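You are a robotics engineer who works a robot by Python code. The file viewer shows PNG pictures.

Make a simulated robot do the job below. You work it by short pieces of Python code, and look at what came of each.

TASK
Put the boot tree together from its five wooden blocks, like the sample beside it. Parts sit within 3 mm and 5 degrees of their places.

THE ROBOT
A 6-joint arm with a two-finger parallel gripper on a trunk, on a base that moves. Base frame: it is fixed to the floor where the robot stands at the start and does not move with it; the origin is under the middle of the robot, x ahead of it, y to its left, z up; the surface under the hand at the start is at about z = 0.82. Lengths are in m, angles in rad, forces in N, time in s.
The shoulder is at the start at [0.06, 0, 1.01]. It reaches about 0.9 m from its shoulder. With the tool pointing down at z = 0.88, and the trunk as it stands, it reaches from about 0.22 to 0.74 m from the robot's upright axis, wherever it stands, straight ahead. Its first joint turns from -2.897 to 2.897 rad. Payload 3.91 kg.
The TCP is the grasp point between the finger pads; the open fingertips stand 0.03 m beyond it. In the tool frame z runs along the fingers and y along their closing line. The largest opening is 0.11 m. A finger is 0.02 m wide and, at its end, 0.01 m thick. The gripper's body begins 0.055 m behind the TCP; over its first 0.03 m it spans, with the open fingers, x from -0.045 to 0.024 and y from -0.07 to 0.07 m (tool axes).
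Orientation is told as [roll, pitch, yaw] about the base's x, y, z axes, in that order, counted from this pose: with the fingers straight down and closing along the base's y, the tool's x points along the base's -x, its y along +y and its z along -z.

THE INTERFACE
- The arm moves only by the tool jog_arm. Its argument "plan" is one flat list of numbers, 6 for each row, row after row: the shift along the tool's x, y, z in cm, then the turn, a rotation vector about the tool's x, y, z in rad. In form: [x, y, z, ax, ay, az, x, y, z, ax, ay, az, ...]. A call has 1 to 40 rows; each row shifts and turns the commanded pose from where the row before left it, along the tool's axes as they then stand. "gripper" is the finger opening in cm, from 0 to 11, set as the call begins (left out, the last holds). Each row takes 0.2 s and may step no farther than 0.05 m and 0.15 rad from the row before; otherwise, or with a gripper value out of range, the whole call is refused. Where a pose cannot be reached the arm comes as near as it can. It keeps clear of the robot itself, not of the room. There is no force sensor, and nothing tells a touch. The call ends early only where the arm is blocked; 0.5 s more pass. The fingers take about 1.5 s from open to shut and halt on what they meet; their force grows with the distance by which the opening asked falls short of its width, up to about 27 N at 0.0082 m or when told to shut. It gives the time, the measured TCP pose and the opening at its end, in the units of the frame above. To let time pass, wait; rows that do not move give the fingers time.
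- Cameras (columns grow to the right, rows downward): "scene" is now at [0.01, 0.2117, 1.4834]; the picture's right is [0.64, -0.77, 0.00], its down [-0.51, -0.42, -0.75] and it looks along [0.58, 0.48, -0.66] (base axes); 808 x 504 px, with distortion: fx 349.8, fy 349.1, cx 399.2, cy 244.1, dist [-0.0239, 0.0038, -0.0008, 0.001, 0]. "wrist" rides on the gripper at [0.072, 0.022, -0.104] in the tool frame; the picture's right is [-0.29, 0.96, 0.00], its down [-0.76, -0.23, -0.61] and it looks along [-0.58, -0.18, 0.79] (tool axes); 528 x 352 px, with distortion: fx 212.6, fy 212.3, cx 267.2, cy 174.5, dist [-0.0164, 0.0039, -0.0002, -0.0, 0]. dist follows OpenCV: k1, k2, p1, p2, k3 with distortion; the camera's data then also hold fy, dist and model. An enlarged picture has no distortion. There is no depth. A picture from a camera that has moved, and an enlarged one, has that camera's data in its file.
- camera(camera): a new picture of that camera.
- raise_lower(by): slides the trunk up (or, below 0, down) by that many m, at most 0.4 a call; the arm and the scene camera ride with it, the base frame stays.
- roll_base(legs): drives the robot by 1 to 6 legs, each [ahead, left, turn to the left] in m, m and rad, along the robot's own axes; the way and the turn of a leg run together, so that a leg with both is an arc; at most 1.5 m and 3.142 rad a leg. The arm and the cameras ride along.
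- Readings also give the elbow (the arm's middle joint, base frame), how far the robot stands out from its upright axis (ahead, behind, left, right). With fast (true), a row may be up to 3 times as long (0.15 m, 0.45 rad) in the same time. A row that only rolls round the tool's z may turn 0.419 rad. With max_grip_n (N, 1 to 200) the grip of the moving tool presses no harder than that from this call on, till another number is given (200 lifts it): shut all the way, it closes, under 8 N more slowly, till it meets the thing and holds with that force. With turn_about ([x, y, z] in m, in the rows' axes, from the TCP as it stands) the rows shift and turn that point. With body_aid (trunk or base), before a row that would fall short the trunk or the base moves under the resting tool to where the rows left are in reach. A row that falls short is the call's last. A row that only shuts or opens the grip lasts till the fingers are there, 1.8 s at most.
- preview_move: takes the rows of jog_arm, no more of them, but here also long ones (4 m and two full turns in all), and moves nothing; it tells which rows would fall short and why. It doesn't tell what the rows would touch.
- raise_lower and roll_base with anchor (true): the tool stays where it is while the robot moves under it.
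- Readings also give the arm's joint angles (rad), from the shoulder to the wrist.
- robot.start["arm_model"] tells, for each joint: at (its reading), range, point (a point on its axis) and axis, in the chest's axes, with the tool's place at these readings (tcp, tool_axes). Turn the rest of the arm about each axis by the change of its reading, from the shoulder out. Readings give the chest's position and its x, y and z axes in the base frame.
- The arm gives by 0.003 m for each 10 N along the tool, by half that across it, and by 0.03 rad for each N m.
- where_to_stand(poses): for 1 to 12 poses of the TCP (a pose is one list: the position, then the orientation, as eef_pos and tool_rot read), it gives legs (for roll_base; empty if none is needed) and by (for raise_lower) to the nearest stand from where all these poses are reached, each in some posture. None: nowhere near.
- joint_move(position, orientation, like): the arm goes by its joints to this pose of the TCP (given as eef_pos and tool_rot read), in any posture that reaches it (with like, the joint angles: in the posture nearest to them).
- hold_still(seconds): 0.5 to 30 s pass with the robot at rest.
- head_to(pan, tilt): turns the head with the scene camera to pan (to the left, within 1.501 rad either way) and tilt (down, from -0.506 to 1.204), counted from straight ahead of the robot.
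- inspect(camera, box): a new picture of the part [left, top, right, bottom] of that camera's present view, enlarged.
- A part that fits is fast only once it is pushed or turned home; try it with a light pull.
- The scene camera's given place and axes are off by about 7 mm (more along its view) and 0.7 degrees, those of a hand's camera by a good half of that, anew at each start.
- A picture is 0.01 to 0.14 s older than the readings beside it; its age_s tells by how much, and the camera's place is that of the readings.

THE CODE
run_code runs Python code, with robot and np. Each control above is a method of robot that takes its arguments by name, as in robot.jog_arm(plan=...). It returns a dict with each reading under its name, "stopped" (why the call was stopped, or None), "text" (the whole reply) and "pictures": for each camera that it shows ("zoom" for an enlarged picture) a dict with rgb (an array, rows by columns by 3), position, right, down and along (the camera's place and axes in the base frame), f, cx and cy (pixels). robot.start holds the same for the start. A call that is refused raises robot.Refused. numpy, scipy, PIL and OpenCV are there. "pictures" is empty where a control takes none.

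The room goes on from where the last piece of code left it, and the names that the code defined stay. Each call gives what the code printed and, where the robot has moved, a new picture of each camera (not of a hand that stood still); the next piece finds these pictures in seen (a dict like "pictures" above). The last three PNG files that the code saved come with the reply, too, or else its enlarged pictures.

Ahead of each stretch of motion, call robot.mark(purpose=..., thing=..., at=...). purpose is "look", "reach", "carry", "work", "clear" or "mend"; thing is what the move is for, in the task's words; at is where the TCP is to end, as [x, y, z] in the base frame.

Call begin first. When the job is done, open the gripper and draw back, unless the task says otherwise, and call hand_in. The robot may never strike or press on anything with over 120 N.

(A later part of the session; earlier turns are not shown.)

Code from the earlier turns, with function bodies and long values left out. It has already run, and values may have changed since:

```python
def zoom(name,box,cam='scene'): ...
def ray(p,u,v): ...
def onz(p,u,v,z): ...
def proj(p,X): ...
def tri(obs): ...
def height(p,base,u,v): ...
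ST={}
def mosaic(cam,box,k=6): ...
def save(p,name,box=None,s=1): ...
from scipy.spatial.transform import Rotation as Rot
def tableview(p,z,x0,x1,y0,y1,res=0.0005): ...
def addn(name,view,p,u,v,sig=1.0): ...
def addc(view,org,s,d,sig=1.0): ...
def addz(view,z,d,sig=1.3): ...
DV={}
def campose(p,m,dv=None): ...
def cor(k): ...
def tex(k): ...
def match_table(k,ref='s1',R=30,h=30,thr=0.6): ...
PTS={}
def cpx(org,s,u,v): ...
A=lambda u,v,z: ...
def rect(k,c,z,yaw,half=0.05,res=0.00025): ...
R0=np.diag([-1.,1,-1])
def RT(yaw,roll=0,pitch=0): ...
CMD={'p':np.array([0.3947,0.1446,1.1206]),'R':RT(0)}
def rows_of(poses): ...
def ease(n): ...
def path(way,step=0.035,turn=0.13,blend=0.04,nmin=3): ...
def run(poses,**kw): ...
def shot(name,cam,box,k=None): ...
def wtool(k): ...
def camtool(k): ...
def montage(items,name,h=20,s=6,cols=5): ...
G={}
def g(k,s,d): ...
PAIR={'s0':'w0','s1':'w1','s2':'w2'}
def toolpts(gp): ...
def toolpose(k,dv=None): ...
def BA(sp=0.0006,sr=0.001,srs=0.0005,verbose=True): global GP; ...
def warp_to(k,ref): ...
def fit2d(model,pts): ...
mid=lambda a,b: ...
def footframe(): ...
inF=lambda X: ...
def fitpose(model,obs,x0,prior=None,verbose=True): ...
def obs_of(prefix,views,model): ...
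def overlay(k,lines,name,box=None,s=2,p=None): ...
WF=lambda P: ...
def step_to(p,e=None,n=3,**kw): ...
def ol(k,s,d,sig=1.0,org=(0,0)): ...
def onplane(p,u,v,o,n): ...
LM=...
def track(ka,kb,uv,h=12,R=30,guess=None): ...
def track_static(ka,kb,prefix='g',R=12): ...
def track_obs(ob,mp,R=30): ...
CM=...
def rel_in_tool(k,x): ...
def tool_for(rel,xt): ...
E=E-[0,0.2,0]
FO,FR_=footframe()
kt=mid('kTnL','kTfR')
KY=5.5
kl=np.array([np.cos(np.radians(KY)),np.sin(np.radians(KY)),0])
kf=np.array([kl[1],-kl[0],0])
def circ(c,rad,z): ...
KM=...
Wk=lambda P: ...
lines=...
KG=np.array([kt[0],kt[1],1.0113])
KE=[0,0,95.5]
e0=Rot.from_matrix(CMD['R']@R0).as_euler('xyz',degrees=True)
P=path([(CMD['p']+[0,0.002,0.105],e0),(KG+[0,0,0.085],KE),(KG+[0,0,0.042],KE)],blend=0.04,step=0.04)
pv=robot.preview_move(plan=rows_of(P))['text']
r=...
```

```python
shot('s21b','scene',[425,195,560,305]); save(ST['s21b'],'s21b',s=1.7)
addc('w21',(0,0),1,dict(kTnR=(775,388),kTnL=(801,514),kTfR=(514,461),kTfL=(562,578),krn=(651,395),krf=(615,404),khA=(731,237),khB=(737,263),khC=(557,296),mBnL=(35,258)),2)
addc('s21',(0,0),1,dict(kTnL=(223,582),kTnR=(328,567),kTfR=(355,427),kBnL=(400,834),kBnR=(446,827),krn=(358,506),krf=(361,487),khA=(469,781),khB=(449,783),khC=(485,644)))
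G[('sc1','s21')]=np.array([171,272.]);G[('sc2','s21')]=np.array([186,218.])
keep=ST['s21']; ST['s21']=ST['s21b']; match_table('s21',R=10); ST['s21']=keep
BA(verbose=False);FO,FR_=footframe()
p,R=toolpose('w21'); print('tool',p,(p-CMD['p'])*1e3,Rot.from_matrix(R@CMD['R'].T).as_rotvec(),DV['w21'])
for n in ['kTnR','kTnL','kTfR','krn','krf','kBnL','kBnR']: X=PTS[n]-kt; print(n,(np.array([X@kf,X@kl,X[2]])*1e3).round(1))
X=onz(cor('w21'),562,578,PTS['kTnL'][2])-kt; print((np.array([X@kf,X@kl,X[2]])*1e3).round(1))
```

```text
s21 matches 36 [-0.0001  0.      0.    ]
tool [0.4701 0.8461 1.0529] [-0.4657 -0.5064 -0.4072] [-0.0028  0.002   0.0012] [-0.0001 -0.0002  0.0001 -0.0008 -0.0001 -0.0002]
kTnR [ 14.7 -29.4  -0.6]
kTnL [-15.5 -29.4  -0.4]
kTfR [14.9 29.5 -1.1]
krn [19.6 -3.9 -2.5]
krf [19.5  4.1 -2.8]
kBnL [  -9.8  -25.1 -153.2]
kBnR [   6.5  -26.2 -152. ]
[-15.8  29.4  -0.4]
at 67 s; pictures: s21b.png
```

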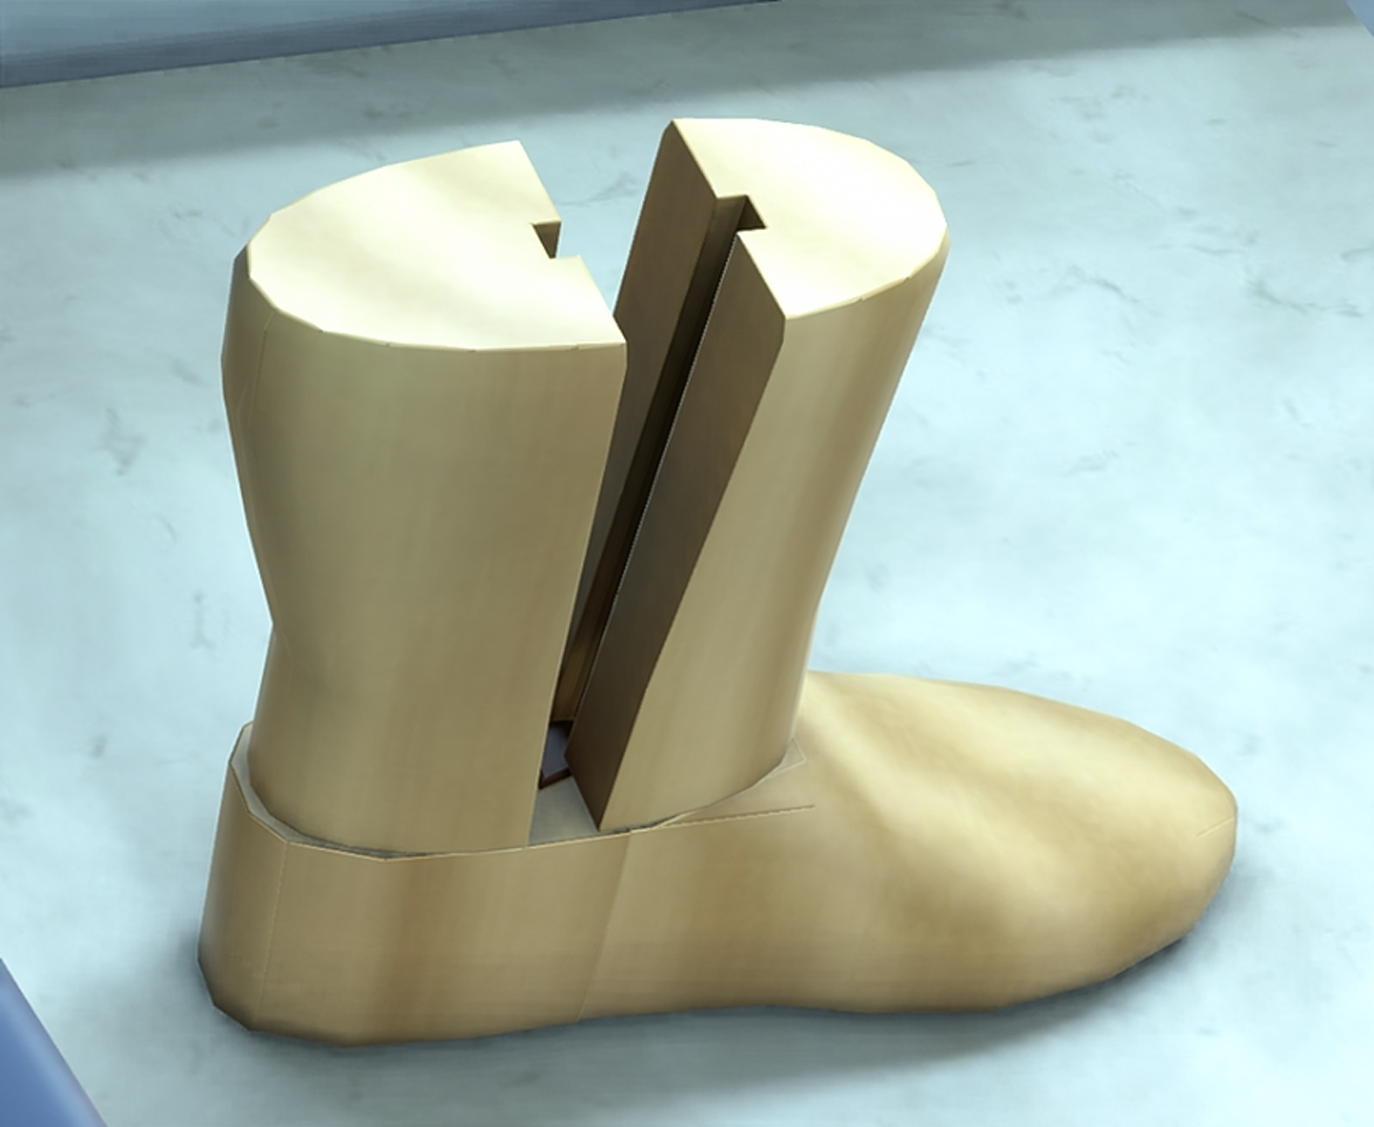

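```python
ST['s21b']['cam']='scene'; DV['s21b']=DV['s21']
obC=ol('s21b',1.7,dict(TR=(626,343),gR=(579,256),gbR=(551,258),gbL=(532,224),gL=(560,220),TL=(519,141),BR=(527,845)))
obS=ol('s21b',1.7,dict(TR=(785,319),gR=(736,232),gbR=(766,228),gbL=(747,195),gL=(717,198),TL=(674,119),BR=(598,829),gBR=(565,765)))
xc,Wc=fitpose(CM,obC,[-23.4,0,0.1,0,0,0],prior=[5,5,.2,.1,.1,3]); xs_,Ws=fitpose(LM,obS,[-7,0,0.1,0,0,0],prior=[5,5,.2,.1,.1,3])
for n in ['gR','gL','gbR','gbL','TR','TL']: print(n,inF(Wc(CM[n])),inF(Ws(LM[n])))
KG=kt+kf*(-0.0004); KG[2]=1.0108
robot.mark(purpose='reach',thing='key block (wedge)',at=list(KG))
r=run(path([(KG+[0.0003,0.0002,0],KE)],step=0.02),gripper=4.4)
shot('w22','wrist',[170,40,360,220]); save(ST['w22'],'w22')
r=robot.jog_arm(plan=[0]*6,gripper=0); print(r['finger_gap'],r['stopped'])
shot('w23','wrist',[170,40,360,220]); save(ST['w23'],'w23',s=1.4)
shot('s23','scene',[180,210,315,345]); save(ST['s23'],'s23',s=1.0)
```

```text
pose [-24.1    0.16   0.08   0.01  -0.07   0.3 ] +- [0.36 0.36 0.2  0.09 0.12 0.46]
[]
pose [-6.63  1.32  0.11 -0.    0.02 -0.76] +- [0.26 0.37 0.2  0.09 0.08 0.42]
[('gBR', 's21b', array([ 0. , -6.2]))]
gR [-31.2  -5.1 150.1] [  0.3  -3.9 150.1]
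gL [-31.3   5.3 150.1] [  0.5   6.3 150.1]
gbR [-37.2  -5.  150.1] [  5.9  -3.8 150.1]
gbL [-37.3   5.2 150.1] [  6.1   6.2 150.1]
TR [-31.1 -29.4 150.1] [  0.2 -28.1 150.1]
TL [-31.4  29.6 150.1] [  1.   30.5 150.1]
t 68.5 cmd [0.4709 0.8472 1.0108] err mm [-0.9  1.  -0.5] rot err [-0.0052  0.0015  0.0032] gap 0.0437 trunk [-0.45, 0.14] [-0.815, 0.881, 0.0, 0.742, -0.002, 1.522, -0.855]
0.027 None
at 69 s; pictures: scene, wrist, w22.png, w23.png, s23.png
```

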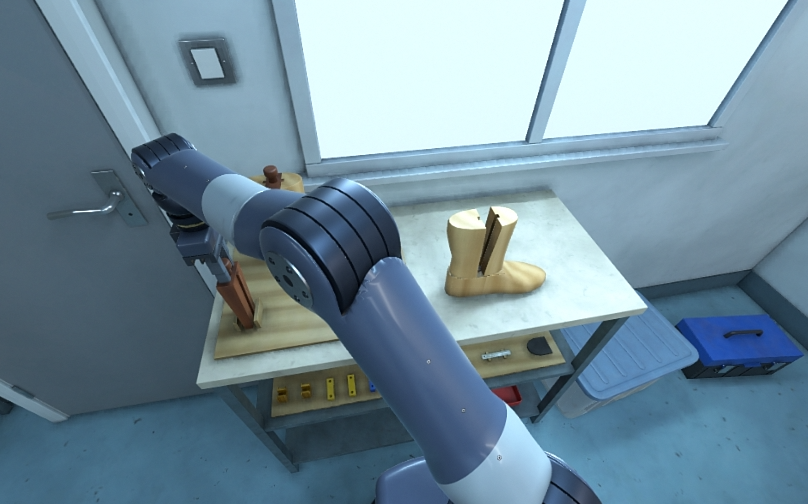

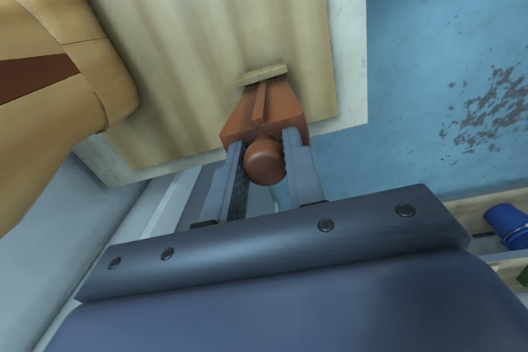

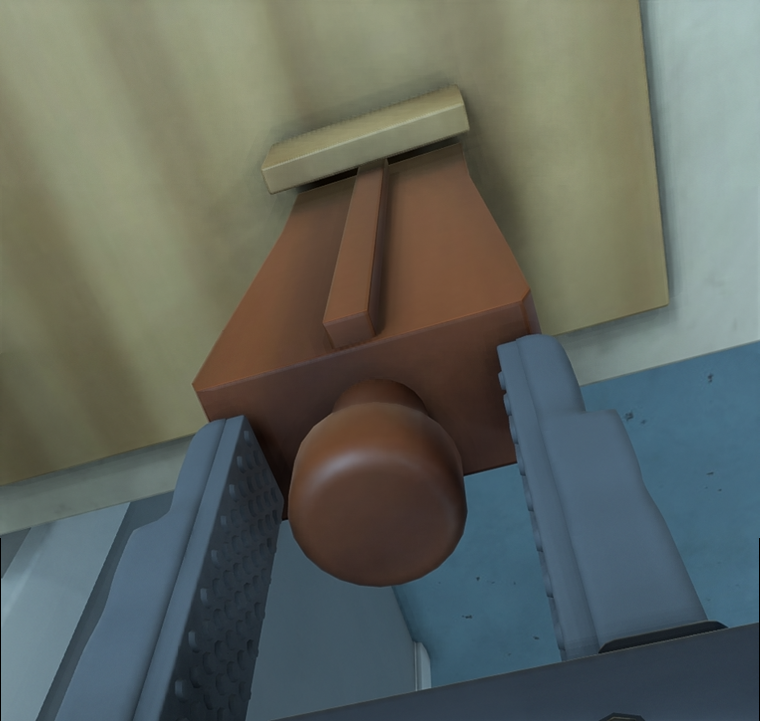

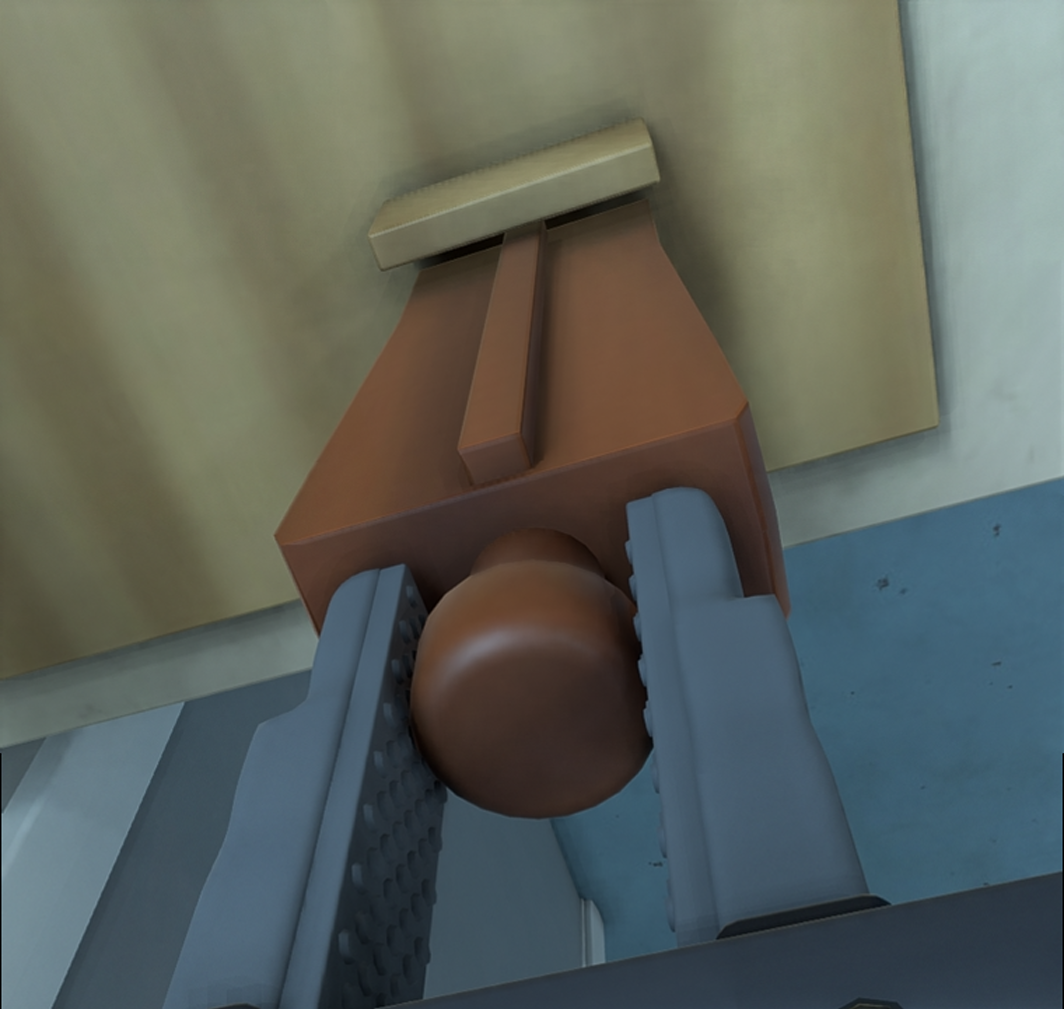

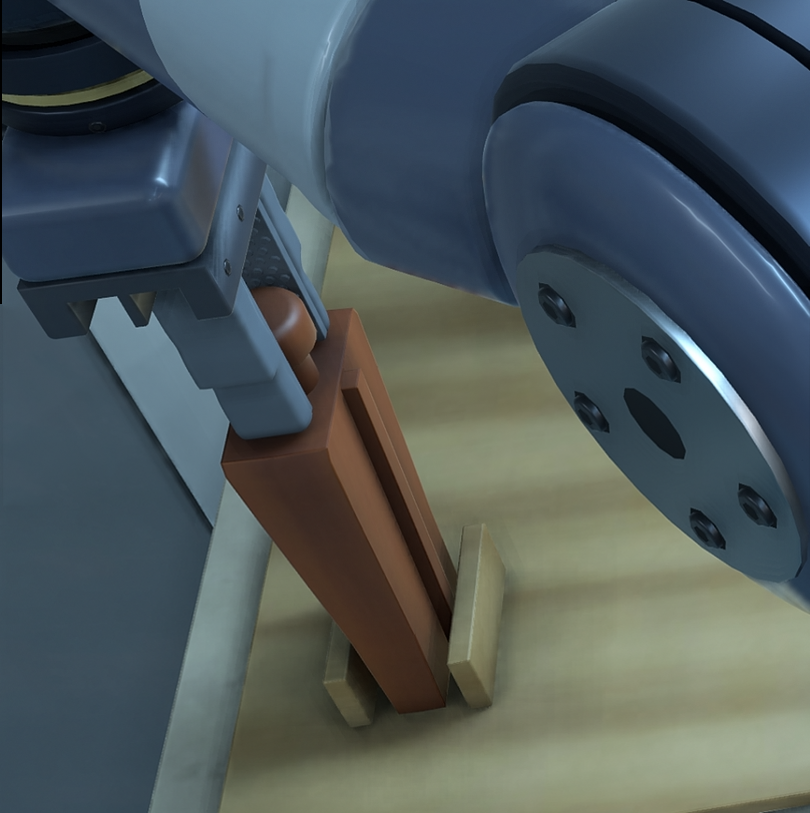

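```python
T=WF((-15.4,0.65,0)); T[2]=1.0723; E=np.array([0,0,95.0]); print(T)
robot.mark(purpose='carry',thing='key block (wedge)',at=list(T))
P=path([([0.4709,0.8468,1.092],[0,0,95.5]),([0.503,0.53,1.245],[0,0,95.2]),(T+[0,0,0.178],E),(T+[0,0,0.156],E)],blend=0.04,step=0.03)
pv=robot.preview_move(plan=rows_of(P))['text']; print(len(P),pv); print(np.array([p for p,R in P]))
if pv.startswith('every'):
    r=run(P)
    shot('w24','wrist',[100,0,420,240]); save(ST['w24'],'w24',s=1)
    shot('s24','scene',[425,90,560,305]); save(ST['s24'],'s24',s=1.0); PAIR['s24']='w24'
```

```text
[0.5201 0.3456 1.0723]
30 every row is in reach
[[0.4709 0.8472 1.0125]
 [0.4709 0.8472 1.0174]
 [0.4709 0.8471 1.0257]
 [0.4709 0.8471 1.0373]
 [0.4709 0.847  1.0522]
 [0.4711 0.8447 1.0702]
 [0.472  0.8357 1.0895]
 [0.4739 0.8173 1.1059]
 [0.4764 0.7922 1.1183]
 [0.4791 0.7655 1.1312]
 [0.4818 0.7388 1.1441]
 [0.4845 0.7121 1.157 ]
 [0.4873 0.6854 1.1699]
 [0.49   0.6587 1.1828]
 [0.4927 0.632  1.1957]
 [0.4954 0.6053 1.2086]
 [0.4981 0.5786 1.2215]
 [0.5008 0.5516 1.2338]
 [0.5036 0.5232 1.2422]
 [0.5063 0.4938 1.246 ]
 [0.5091 0.4642 1.2469]
 [0.5117 0.4362 1.2477]
 [0.514  0.4115 1.2484]
 [0.5159 0.3901 1.249 ]
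 [0.5176 0.3719 1.2492]
 [0.519  0.3572 1.2476]
 [0.5199 0.3469 1.2429]
 [0.5201 0.3456 1.2349]
 [0.5201 0.3456 1.23  ]
 [0.5201 0.3456 1.2283]]
t 75.8 cmd [0.5201 0.3456 1.2283] err mm [2.6 0.6 1.5] rot err [-0.0033  0.0027  0.0049] gap 0.027 trunk [-0.45, 0.14] [0.143, 0.475, 0.0, 0.745, -0.005, 1.923, -1.806]
at 76 s; pictures: scene, wrist, w24.png, s24.png
```

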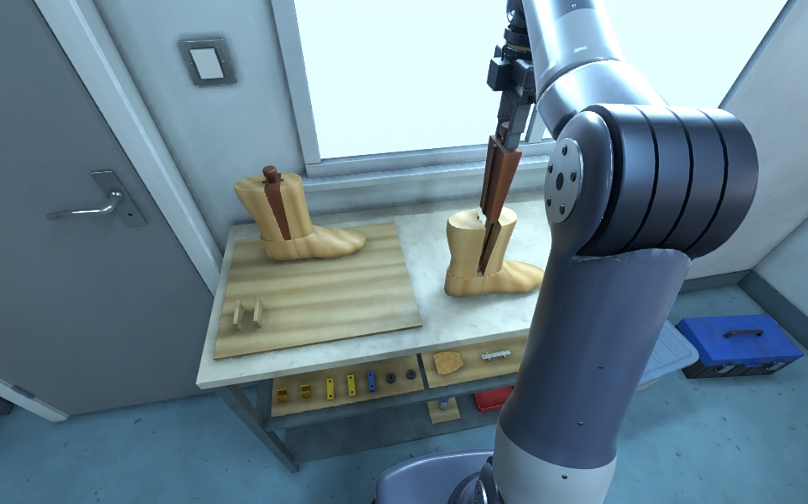

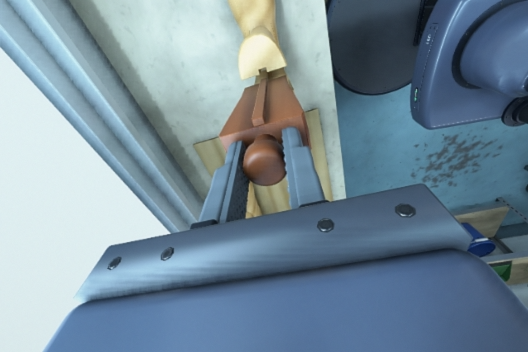

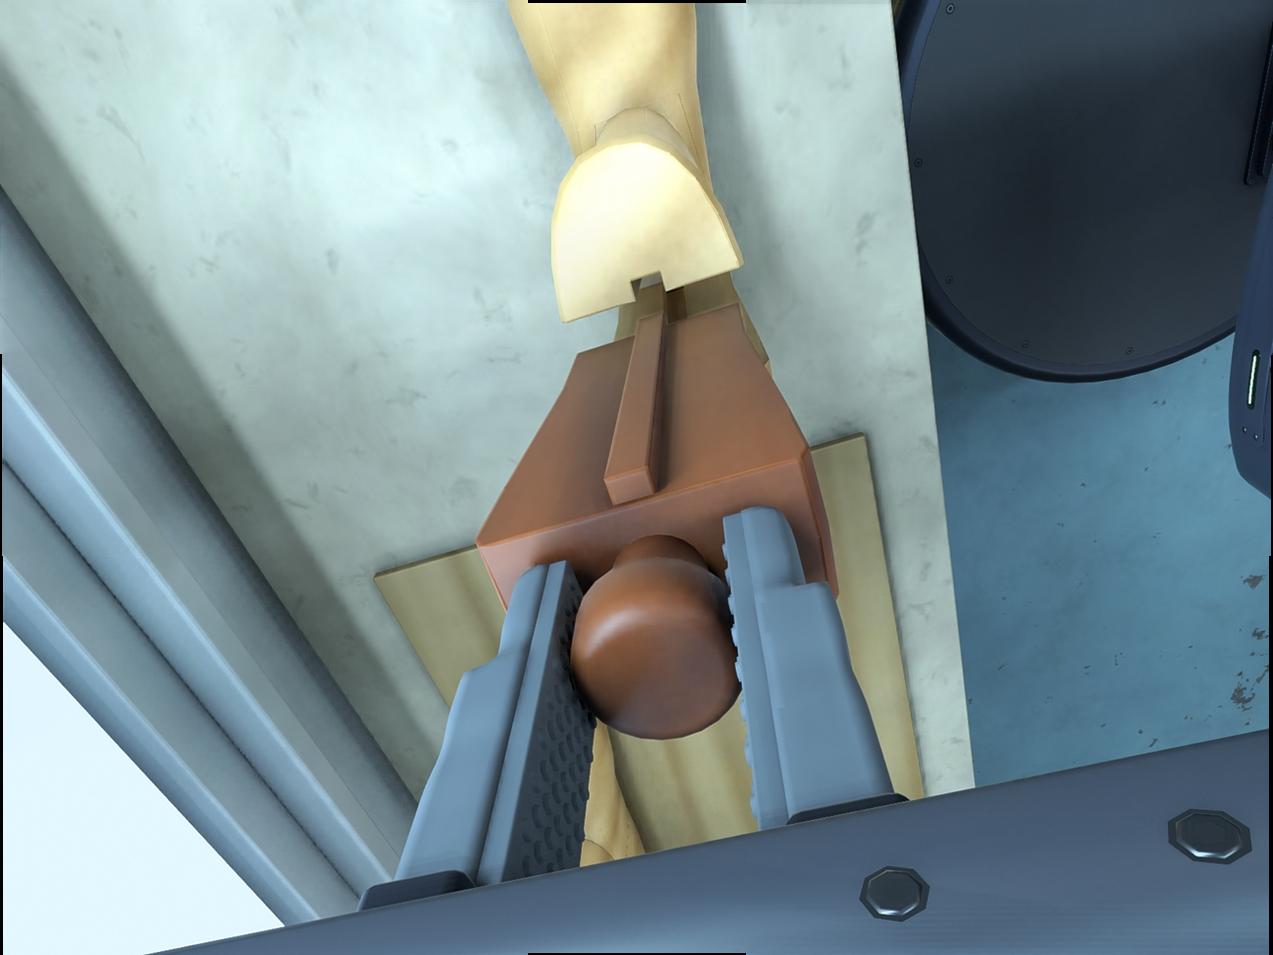

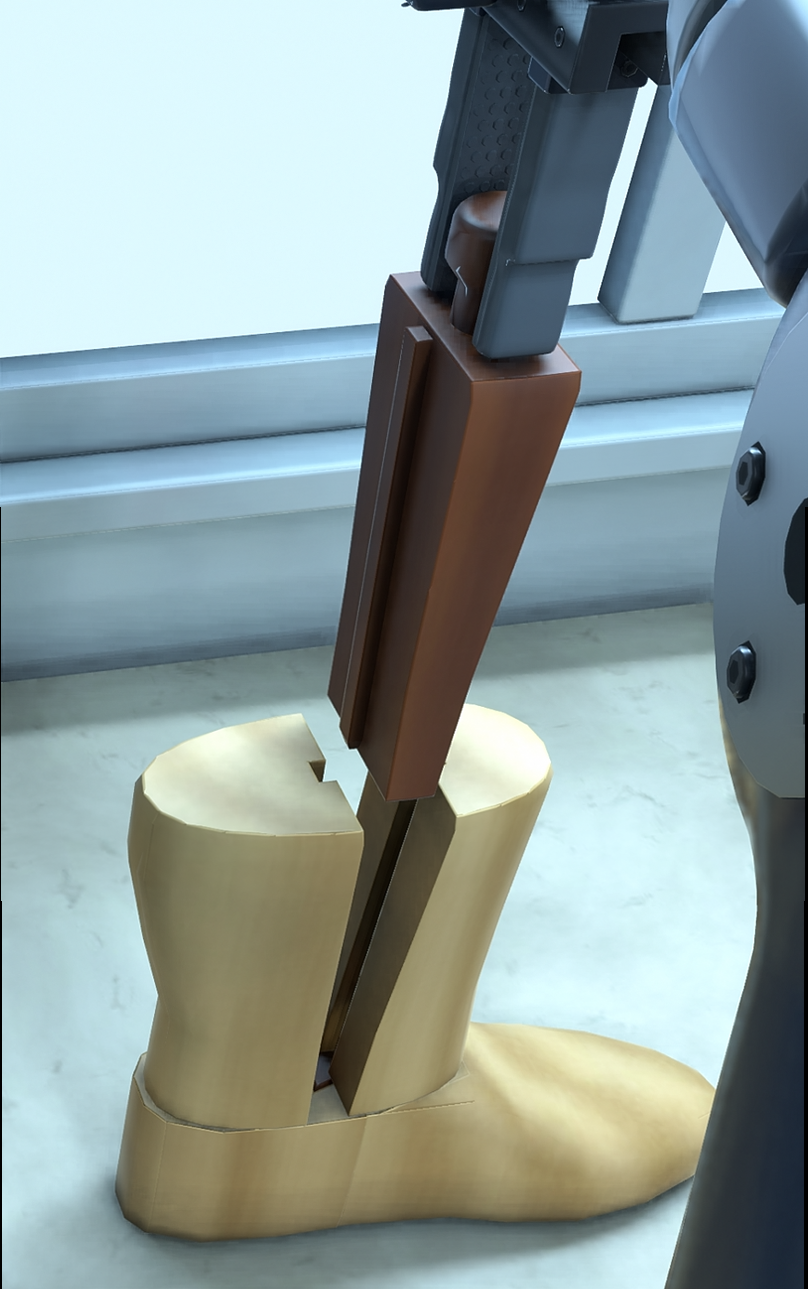

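```python
shot('w24z','wrist',[215,55,310,145],6); save(ST['w24z'],'w24z',s=2)
save(ST['s24'],'s24a',box=[280,640,520,870],s=4)
save(ST['s24'],'s24b',box=[360,240,600,420],s=4)
```

```text
at 76 s; pictures: w24z.png, s24a.png, s24b.png
```

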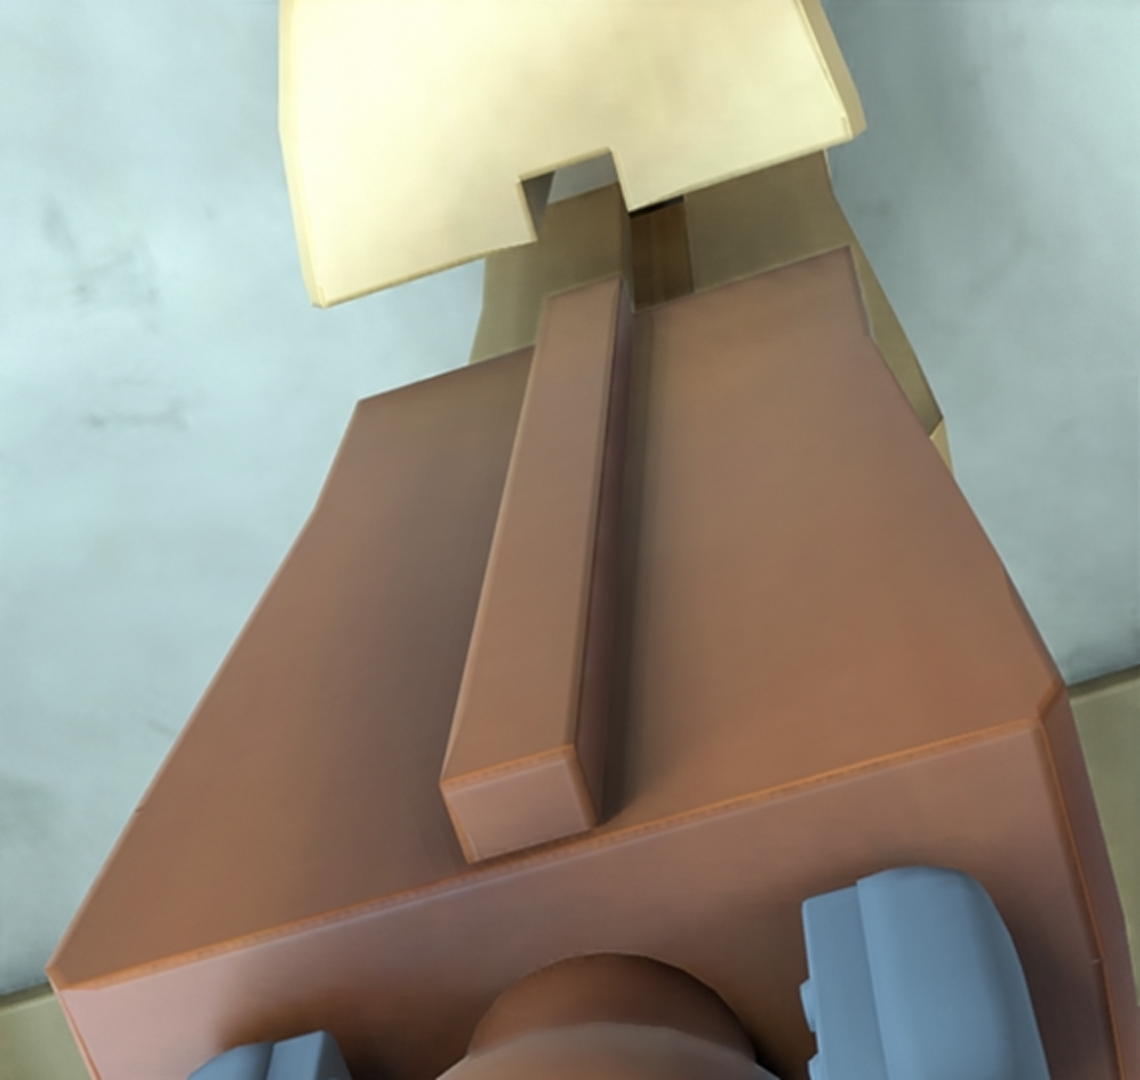

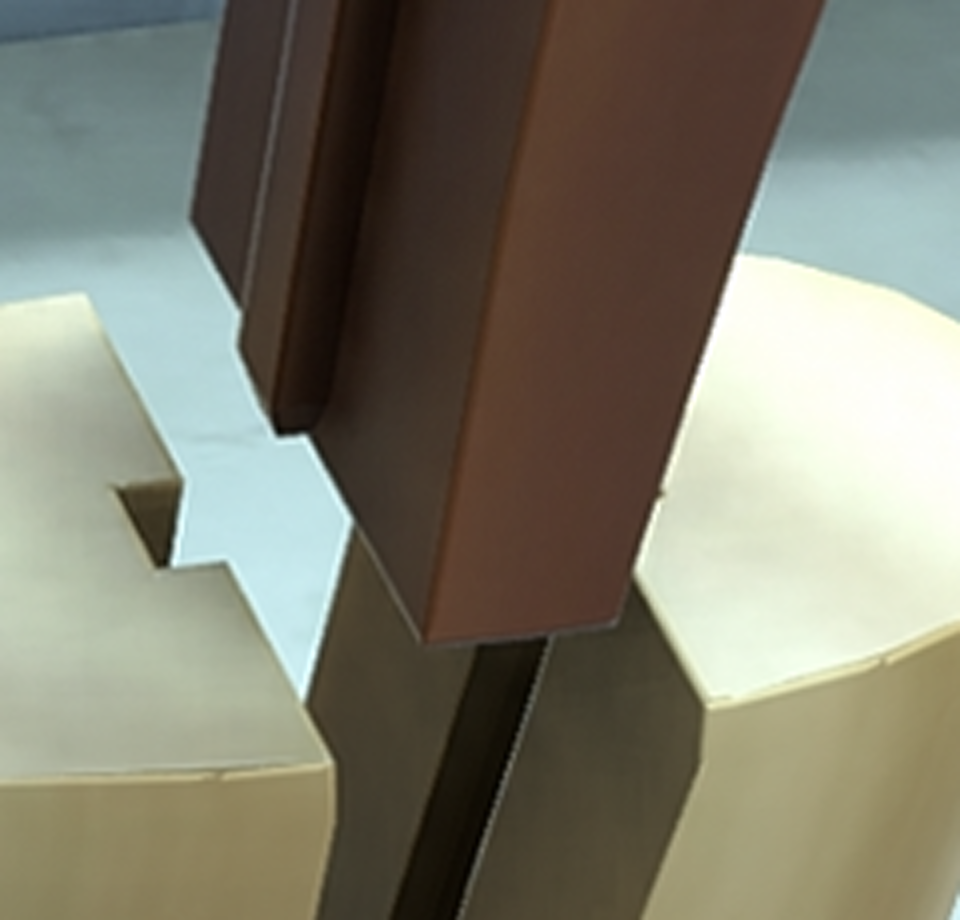

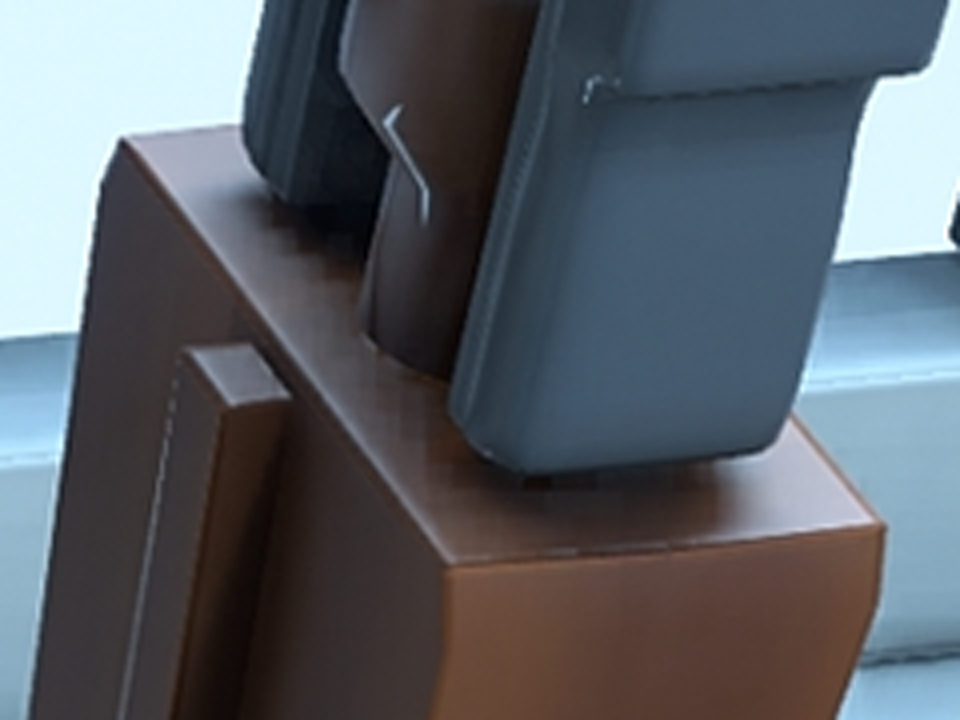

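```python
def addp(view,src,org,s,d,sig):
    for n,(u,v) in d.items(): addn(n,view,ST[src],*cpx(org,s,u,v),sig)
addp('s21','s21b',(0,0),1.7,dict(aTR=(785,319),agR=(736,232),agbR=(766,228),agbL=(747,195),agL=(717,198),aTL=(674,119),aBR=(598,829),bTR=(626,343),bgR=(579,256),bgbR=(551,258),bgbL=(532,224),bgL=(560,220),bTL=(519,141)),0.8)
addp('w24','w24z',(0,0),2,dict(aTR=(849,141),aTL=(322,306),agL=(537,240),agbL=(521,181),agbR=(609,152),agR=(630,211)),1.5)
addp('w20','w20',(0,0),.9,dict(aTR=(252,628),agR=(347,739),agbR=(316,745),agbL=(353,784),aBR=(554,319)),2)
addp('w18','w18',(0,0),.9,dict(aTR=(353,516),agR=(423,620),agbR=(396,625),agbL=(423,661),aBR=(577,287)),2)
for k in ['w20','w24','s24']: match_table(k,R=10)
BA(verbose=False);FO,FR_=footframe()
for n in PTS:
    if n[0]=='a': print(n,inF(PTS[n]))
obS=obs_of('a',['s21','w24','w20','w18'],LM); xs_,Ws=fitpose(LM,obS,[-7,0,0.1,0,0,0],prior=[5,5,.3,.1,.1,3])
xc,Wc=fitpose(CM,obC,[-23.4,0,xs_[2],0,0,0],prior=[5,5,.1,.1,.1,3])
KM.update(TRb=(-15.2,-29.4,150),TRf=(15.2,-29.4,150),TLf=(15.2,29.4,150),TLb=(-15.2,29.4,150),rTL=(20,4.1,148),rTR=(20,-4.1,148),rBL=(13,4.1,1.5),rBR=(13,-4.1,1.5),qTL=(-20,4.1,148),qTR=(-20,-4.1,148),qBL=(-13,4.1,1.5),qBR=(-13,-4.1,1.5))
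ST['w24z']['cam']='wrist'; DV['w24z']=DV['w24']
obK=ol('w24z',2,dict(BLf=(358,402),BRf=(849,245),TLf=(63,989),TRf=(1040,719),rTL=(442,786),rTR=(573,745),rBL=(546,297),rBR=(620,275)),1.5)+\
    ol('s24',4,dict(BLb=(188,220),BRb=(425,645),BRf=(621,623),qBL=(237,352),qBR=(276,436)),1,(280,640))+ol('s24',4,dict(TLb=(122,139),TRb=(449,566),TRf=(887,525),qTL=(183,349),qTR=(224,407)),1,(360,240))
xk,Wk=fitpose(KM,obK,[-15.4,0.6,156,0,0,0])
print('key bottom',inF(Wk((0,0,0))),'top',inF(Wk((0,0,150))),'ribs',inF(Wk((13,0,0))),inF(Wk((-13,0,0))))
print('grooves',inF(Ws((10,0,150))),inF(Wc((-10,0,150))))
p,R=toolpose('w24'); print('tool',p,(p-CMD['p'])*1e3,Rot.from_matrix(R@CMD['R'].T).as_rotvec(),DV['w24'])
```

```text
w20 matches 34 [ 0.0004 -0.0015  0.    ]
w24 matches 78 [ 0.0008 -0.0002  0.    ]
s24 matches 26 [-0. -0.  0.]
aTR [  0.2 -28.2 150.3]
agR [  0.1  -4.3 150.8]
agbR [  6.3  -4.  150.7]
agbL [  6.2   5.9 150.6]
agL [  0.2   6.  150.5]
aTL [  0.7  30.2 150.6]
aBR [ -7.4 -26.1   1.3]
pose [-6.7   1.18  0.57  0.03  0.02 -0.82] +- [0.22 0.22 0.15 0.08 0.08 0.28]
[]
pose [-24.33  -0.28   0.56   0.01  -0.07   0.31] +- [0.36 0.33 0.1  0.09 0.12 0.47]
[]
pose [-15.95   1.63 157.64  -0.08   0.16  -0.02] +- [0.18 0.16 0.14 0.07 0.08 0.23]
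[('rBL', 'w24z', array([ 0.1, -2.3])), ('rBR', 'w24z', array([ 0.5, -3. ])), ('qBL', 's24', array([-1.9,  8.6])), ('qBR', 's24', array([-2.9,  3.9])), ('qTR', 's24', array([ 2.1, -0.1]))]
key bottom [-15.9   1.6 157.6] top [-15.5   1.8 307.6] ribs [ -2.9   1.6 157.6] [-28.9   1.6 157.7]
grooves [  3.4   1.  150.6] [-34.5  -0.4 150.6]
tool [0.5214 0.3454 1.2292] [ 1.2973 -0.1385  0.9038] [-0.003   0.0052  0.0018] [-0.0002  0.0001 -0.0006  0.0002  0.0003  0.    ]
at 76 s; pictures: none, as the robot has not moved
```

```python
t1=CMD['p']+FR_@np.array([0.2,-1.0,-8])/1e3; t2=t1+[0,0,-0.049]
r=run(path([(t1,[0,0,94.9]),(t2,[0,0,94.9])],step=0.015,blend=0.004))
shot('w25','wrist',[120,0,380,176])
shot('w25z','wrist',[215,55,310,145],6); save(ST['w25z'],'w25z',s=2)
shot('s25','scene',[425,130,560,305]); save(ST['s25'],'s25',s=1.2); PAIR['s25']='w25'
```

```text
t 77.3 cmd [0.5191 0.3453 1.1713] err mm [0.6 1.2 1.4] rot err [-0.0033  0.0027  0.0067] gap 0.027 trunk [-0.45, 0.14] [0.145, 0.442, 0.0, 0.965, -0.005, 1.738, -1.806]
at 77 s; pictures: scene, wrist, w25z.png, s25.png
```

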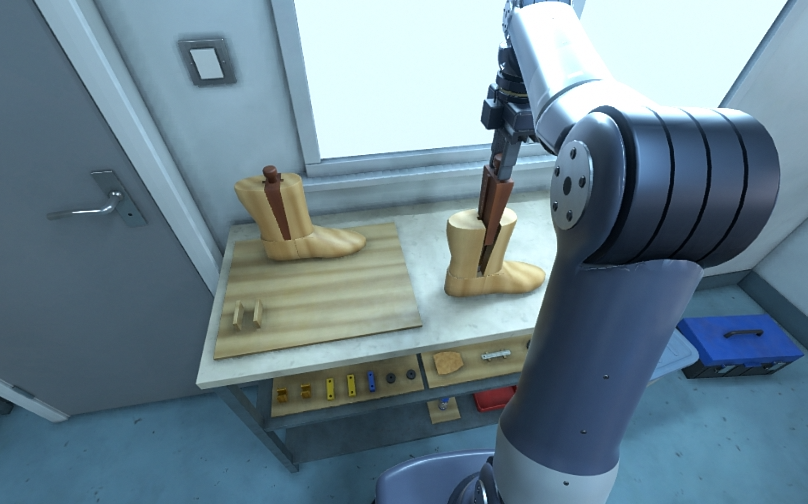

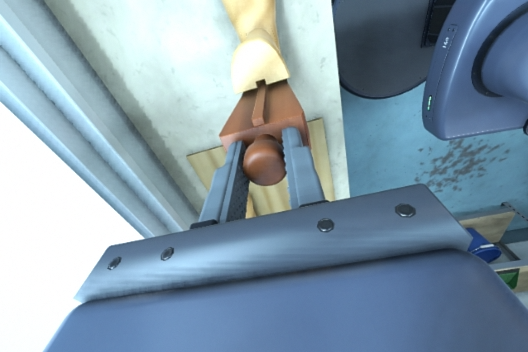

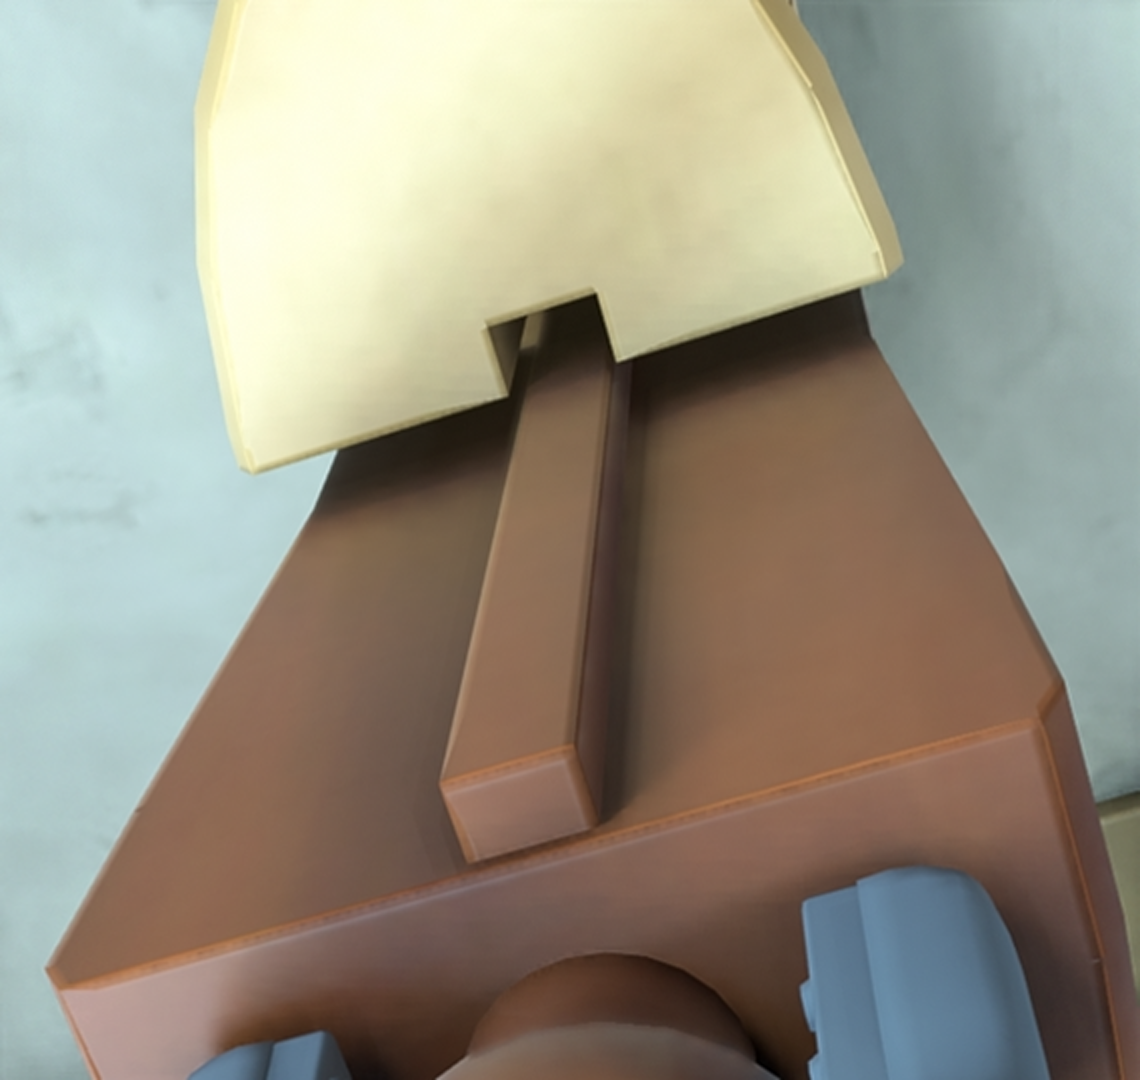

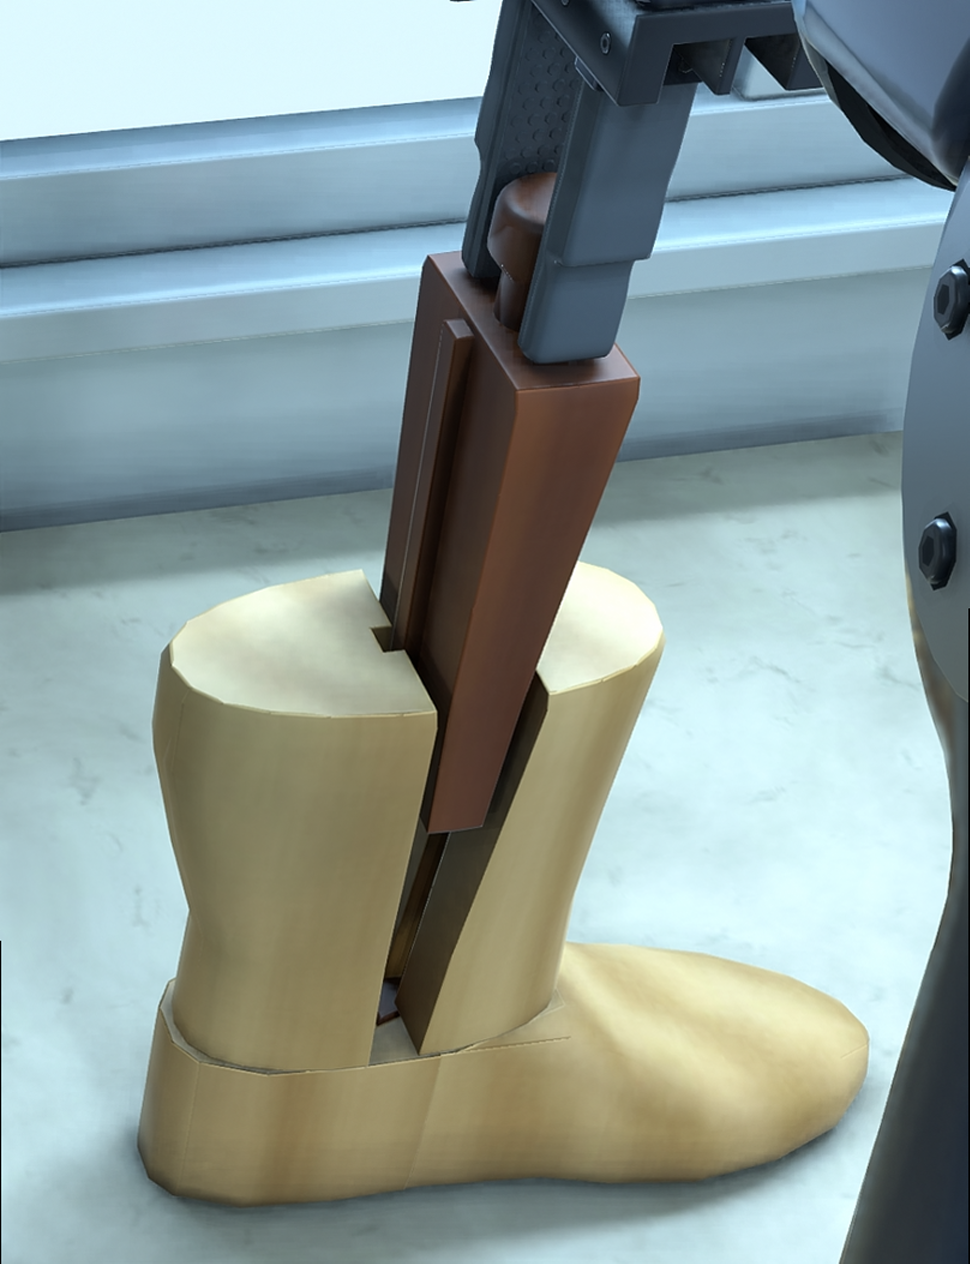

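```python
addp('w25','w25z',(0,0),2,dict(aTR=(885,276),aTL=(256,472),agL=(508,395),agbL=(487,327),agbR=(594,291),agR=(620,361)),1.5)
for k in ['w25','s25']: match_table(k,R=10)
BA(verbose=False);FO,FR_=footframe()
obS=obs_of('a',['s21','w24','w25','w20','w18'],LM); xs_,Ws=fitpose(LM,obS,[-7,0,0.1,0,0,0],prior=[5,5,.3,.1,.1,3])
xc,Wc=fitpose(CM,obC,[-23.4,0,xs_[2],0,0,0],prior=[5,5,.1,.1,.1,3])
ST['w25z']['cam']='wrist'; DV['w25z']=DV['w25']
obK=ol('w25z',2,dict(BLf=(358,402),BRf=(849,245),TLf=(63,989),TRf=(1040,719),rTL=(442,786),rTR=(573,745)),1.5)+ol('s25',1.2,dict(BRb=(428,833),BRf=(482,826),TLb=(429,255),TRb=(516,390),TRf=(640,377),qTL=(446,320),qTR=(458,337)))
xk,Wk=fitpose(KM,obK,[-15.4,0.6,100,0,0,0])
print('key bottom',inF(Wk((0,0,0))),'at leg top',inF(Wk((0,0,50))),'top',inF(Wk((0,0,150))))
print('grooves',inF(Ws((10,0,150))),inF(Wc((-10,0,150))))
save(ST['s25'],'s25a',box=[280,460,400,600],s=7)
```

```text
w25 matches 69 [-0.0008  0.0002  0.    ]
s25 matches 31 [ 0.0001 -0.0001  0.    ]
pose [-6.78  1.14  0.61  0.05  0.04 -0.62] +- [0.21 0.23 0.12 0.09 0.08 0.23]
[('TL', 'w25', array([-2.1, -1.1]))]
pose [-24.36  -0.34   0.6    0.01  -0.07   0.31] +- [0.36 0.33 0.1  0.09 0.12 0.47]
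[]
pose [-15.8    0.29 100.48  -0.15   0.2   -0.04] +- [0.24 0.2  0.15 0.09 0.09 0.22]
[]
key bottom [-15.8   0.3 100.5] at leg top [-15.6   0.4 150.5] top [-15.3   0.7 250.5]
grooves [  3.3   0.9 150.6] [-34.6  -0.4 150.6]
at 77 s; pictures: s25a.png
```

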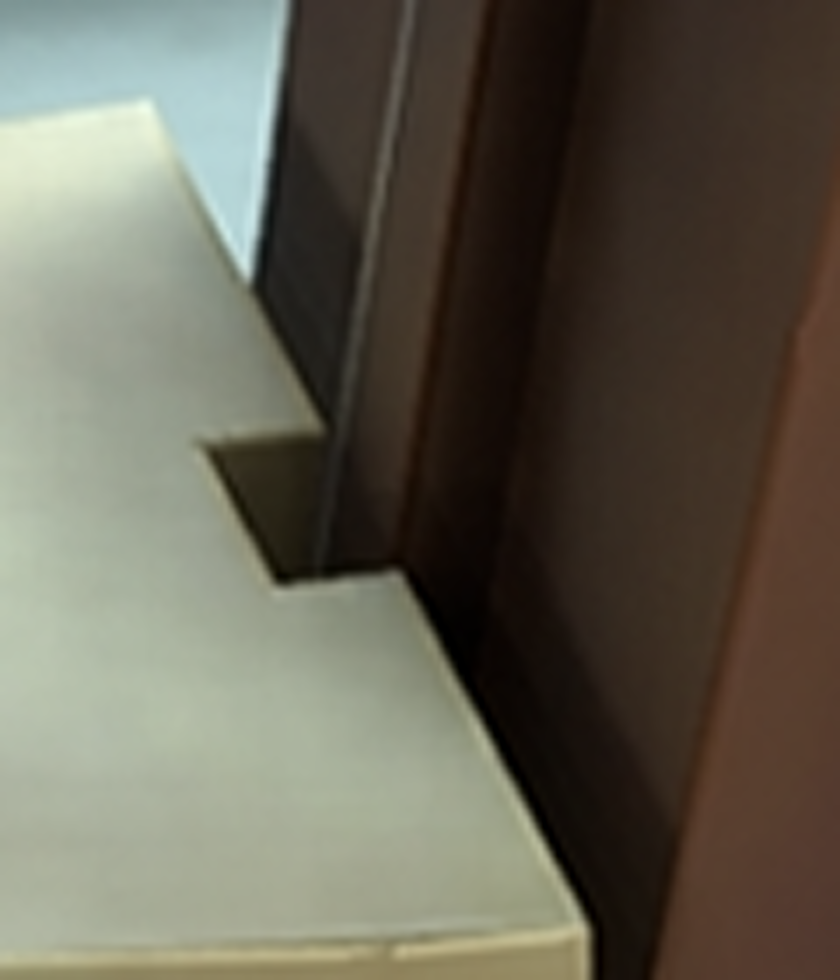

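```python
r=run(path([(CMD['p']+FR_@np.array([0.1,0,-50])/1e3,[0,0,94.9])],step=0.01))
shot('w26z','wrist',[215,55,310,145],6); save(ST['w26z'],'w26z',s=1.5)
shot('s26','scene',[425,155,560,305]); save(ST['s26'],'s26',s=1.2)
d=np.abs(warp_to('s25','s26').astype(int)-ST['s26']['rgb']).max(2); save(np.clip(d*4,0,255).astype(np.uint8),'diff',s=0.8)
```

```text
t 79.1 cmd [0.5191 0.3452 1.1213] err mm [0.7 0.2 0.8] rot err [-0.0033  0.0027  0.0067] gap 0.027 trunk [-0.45, 0.14] [0.147, 0.44, 0.0, 1.114, -0.005, 1.59, -1.808]
at 79 s; pictures: scene, wrist, w26z.png, s26.png, diff.png
```

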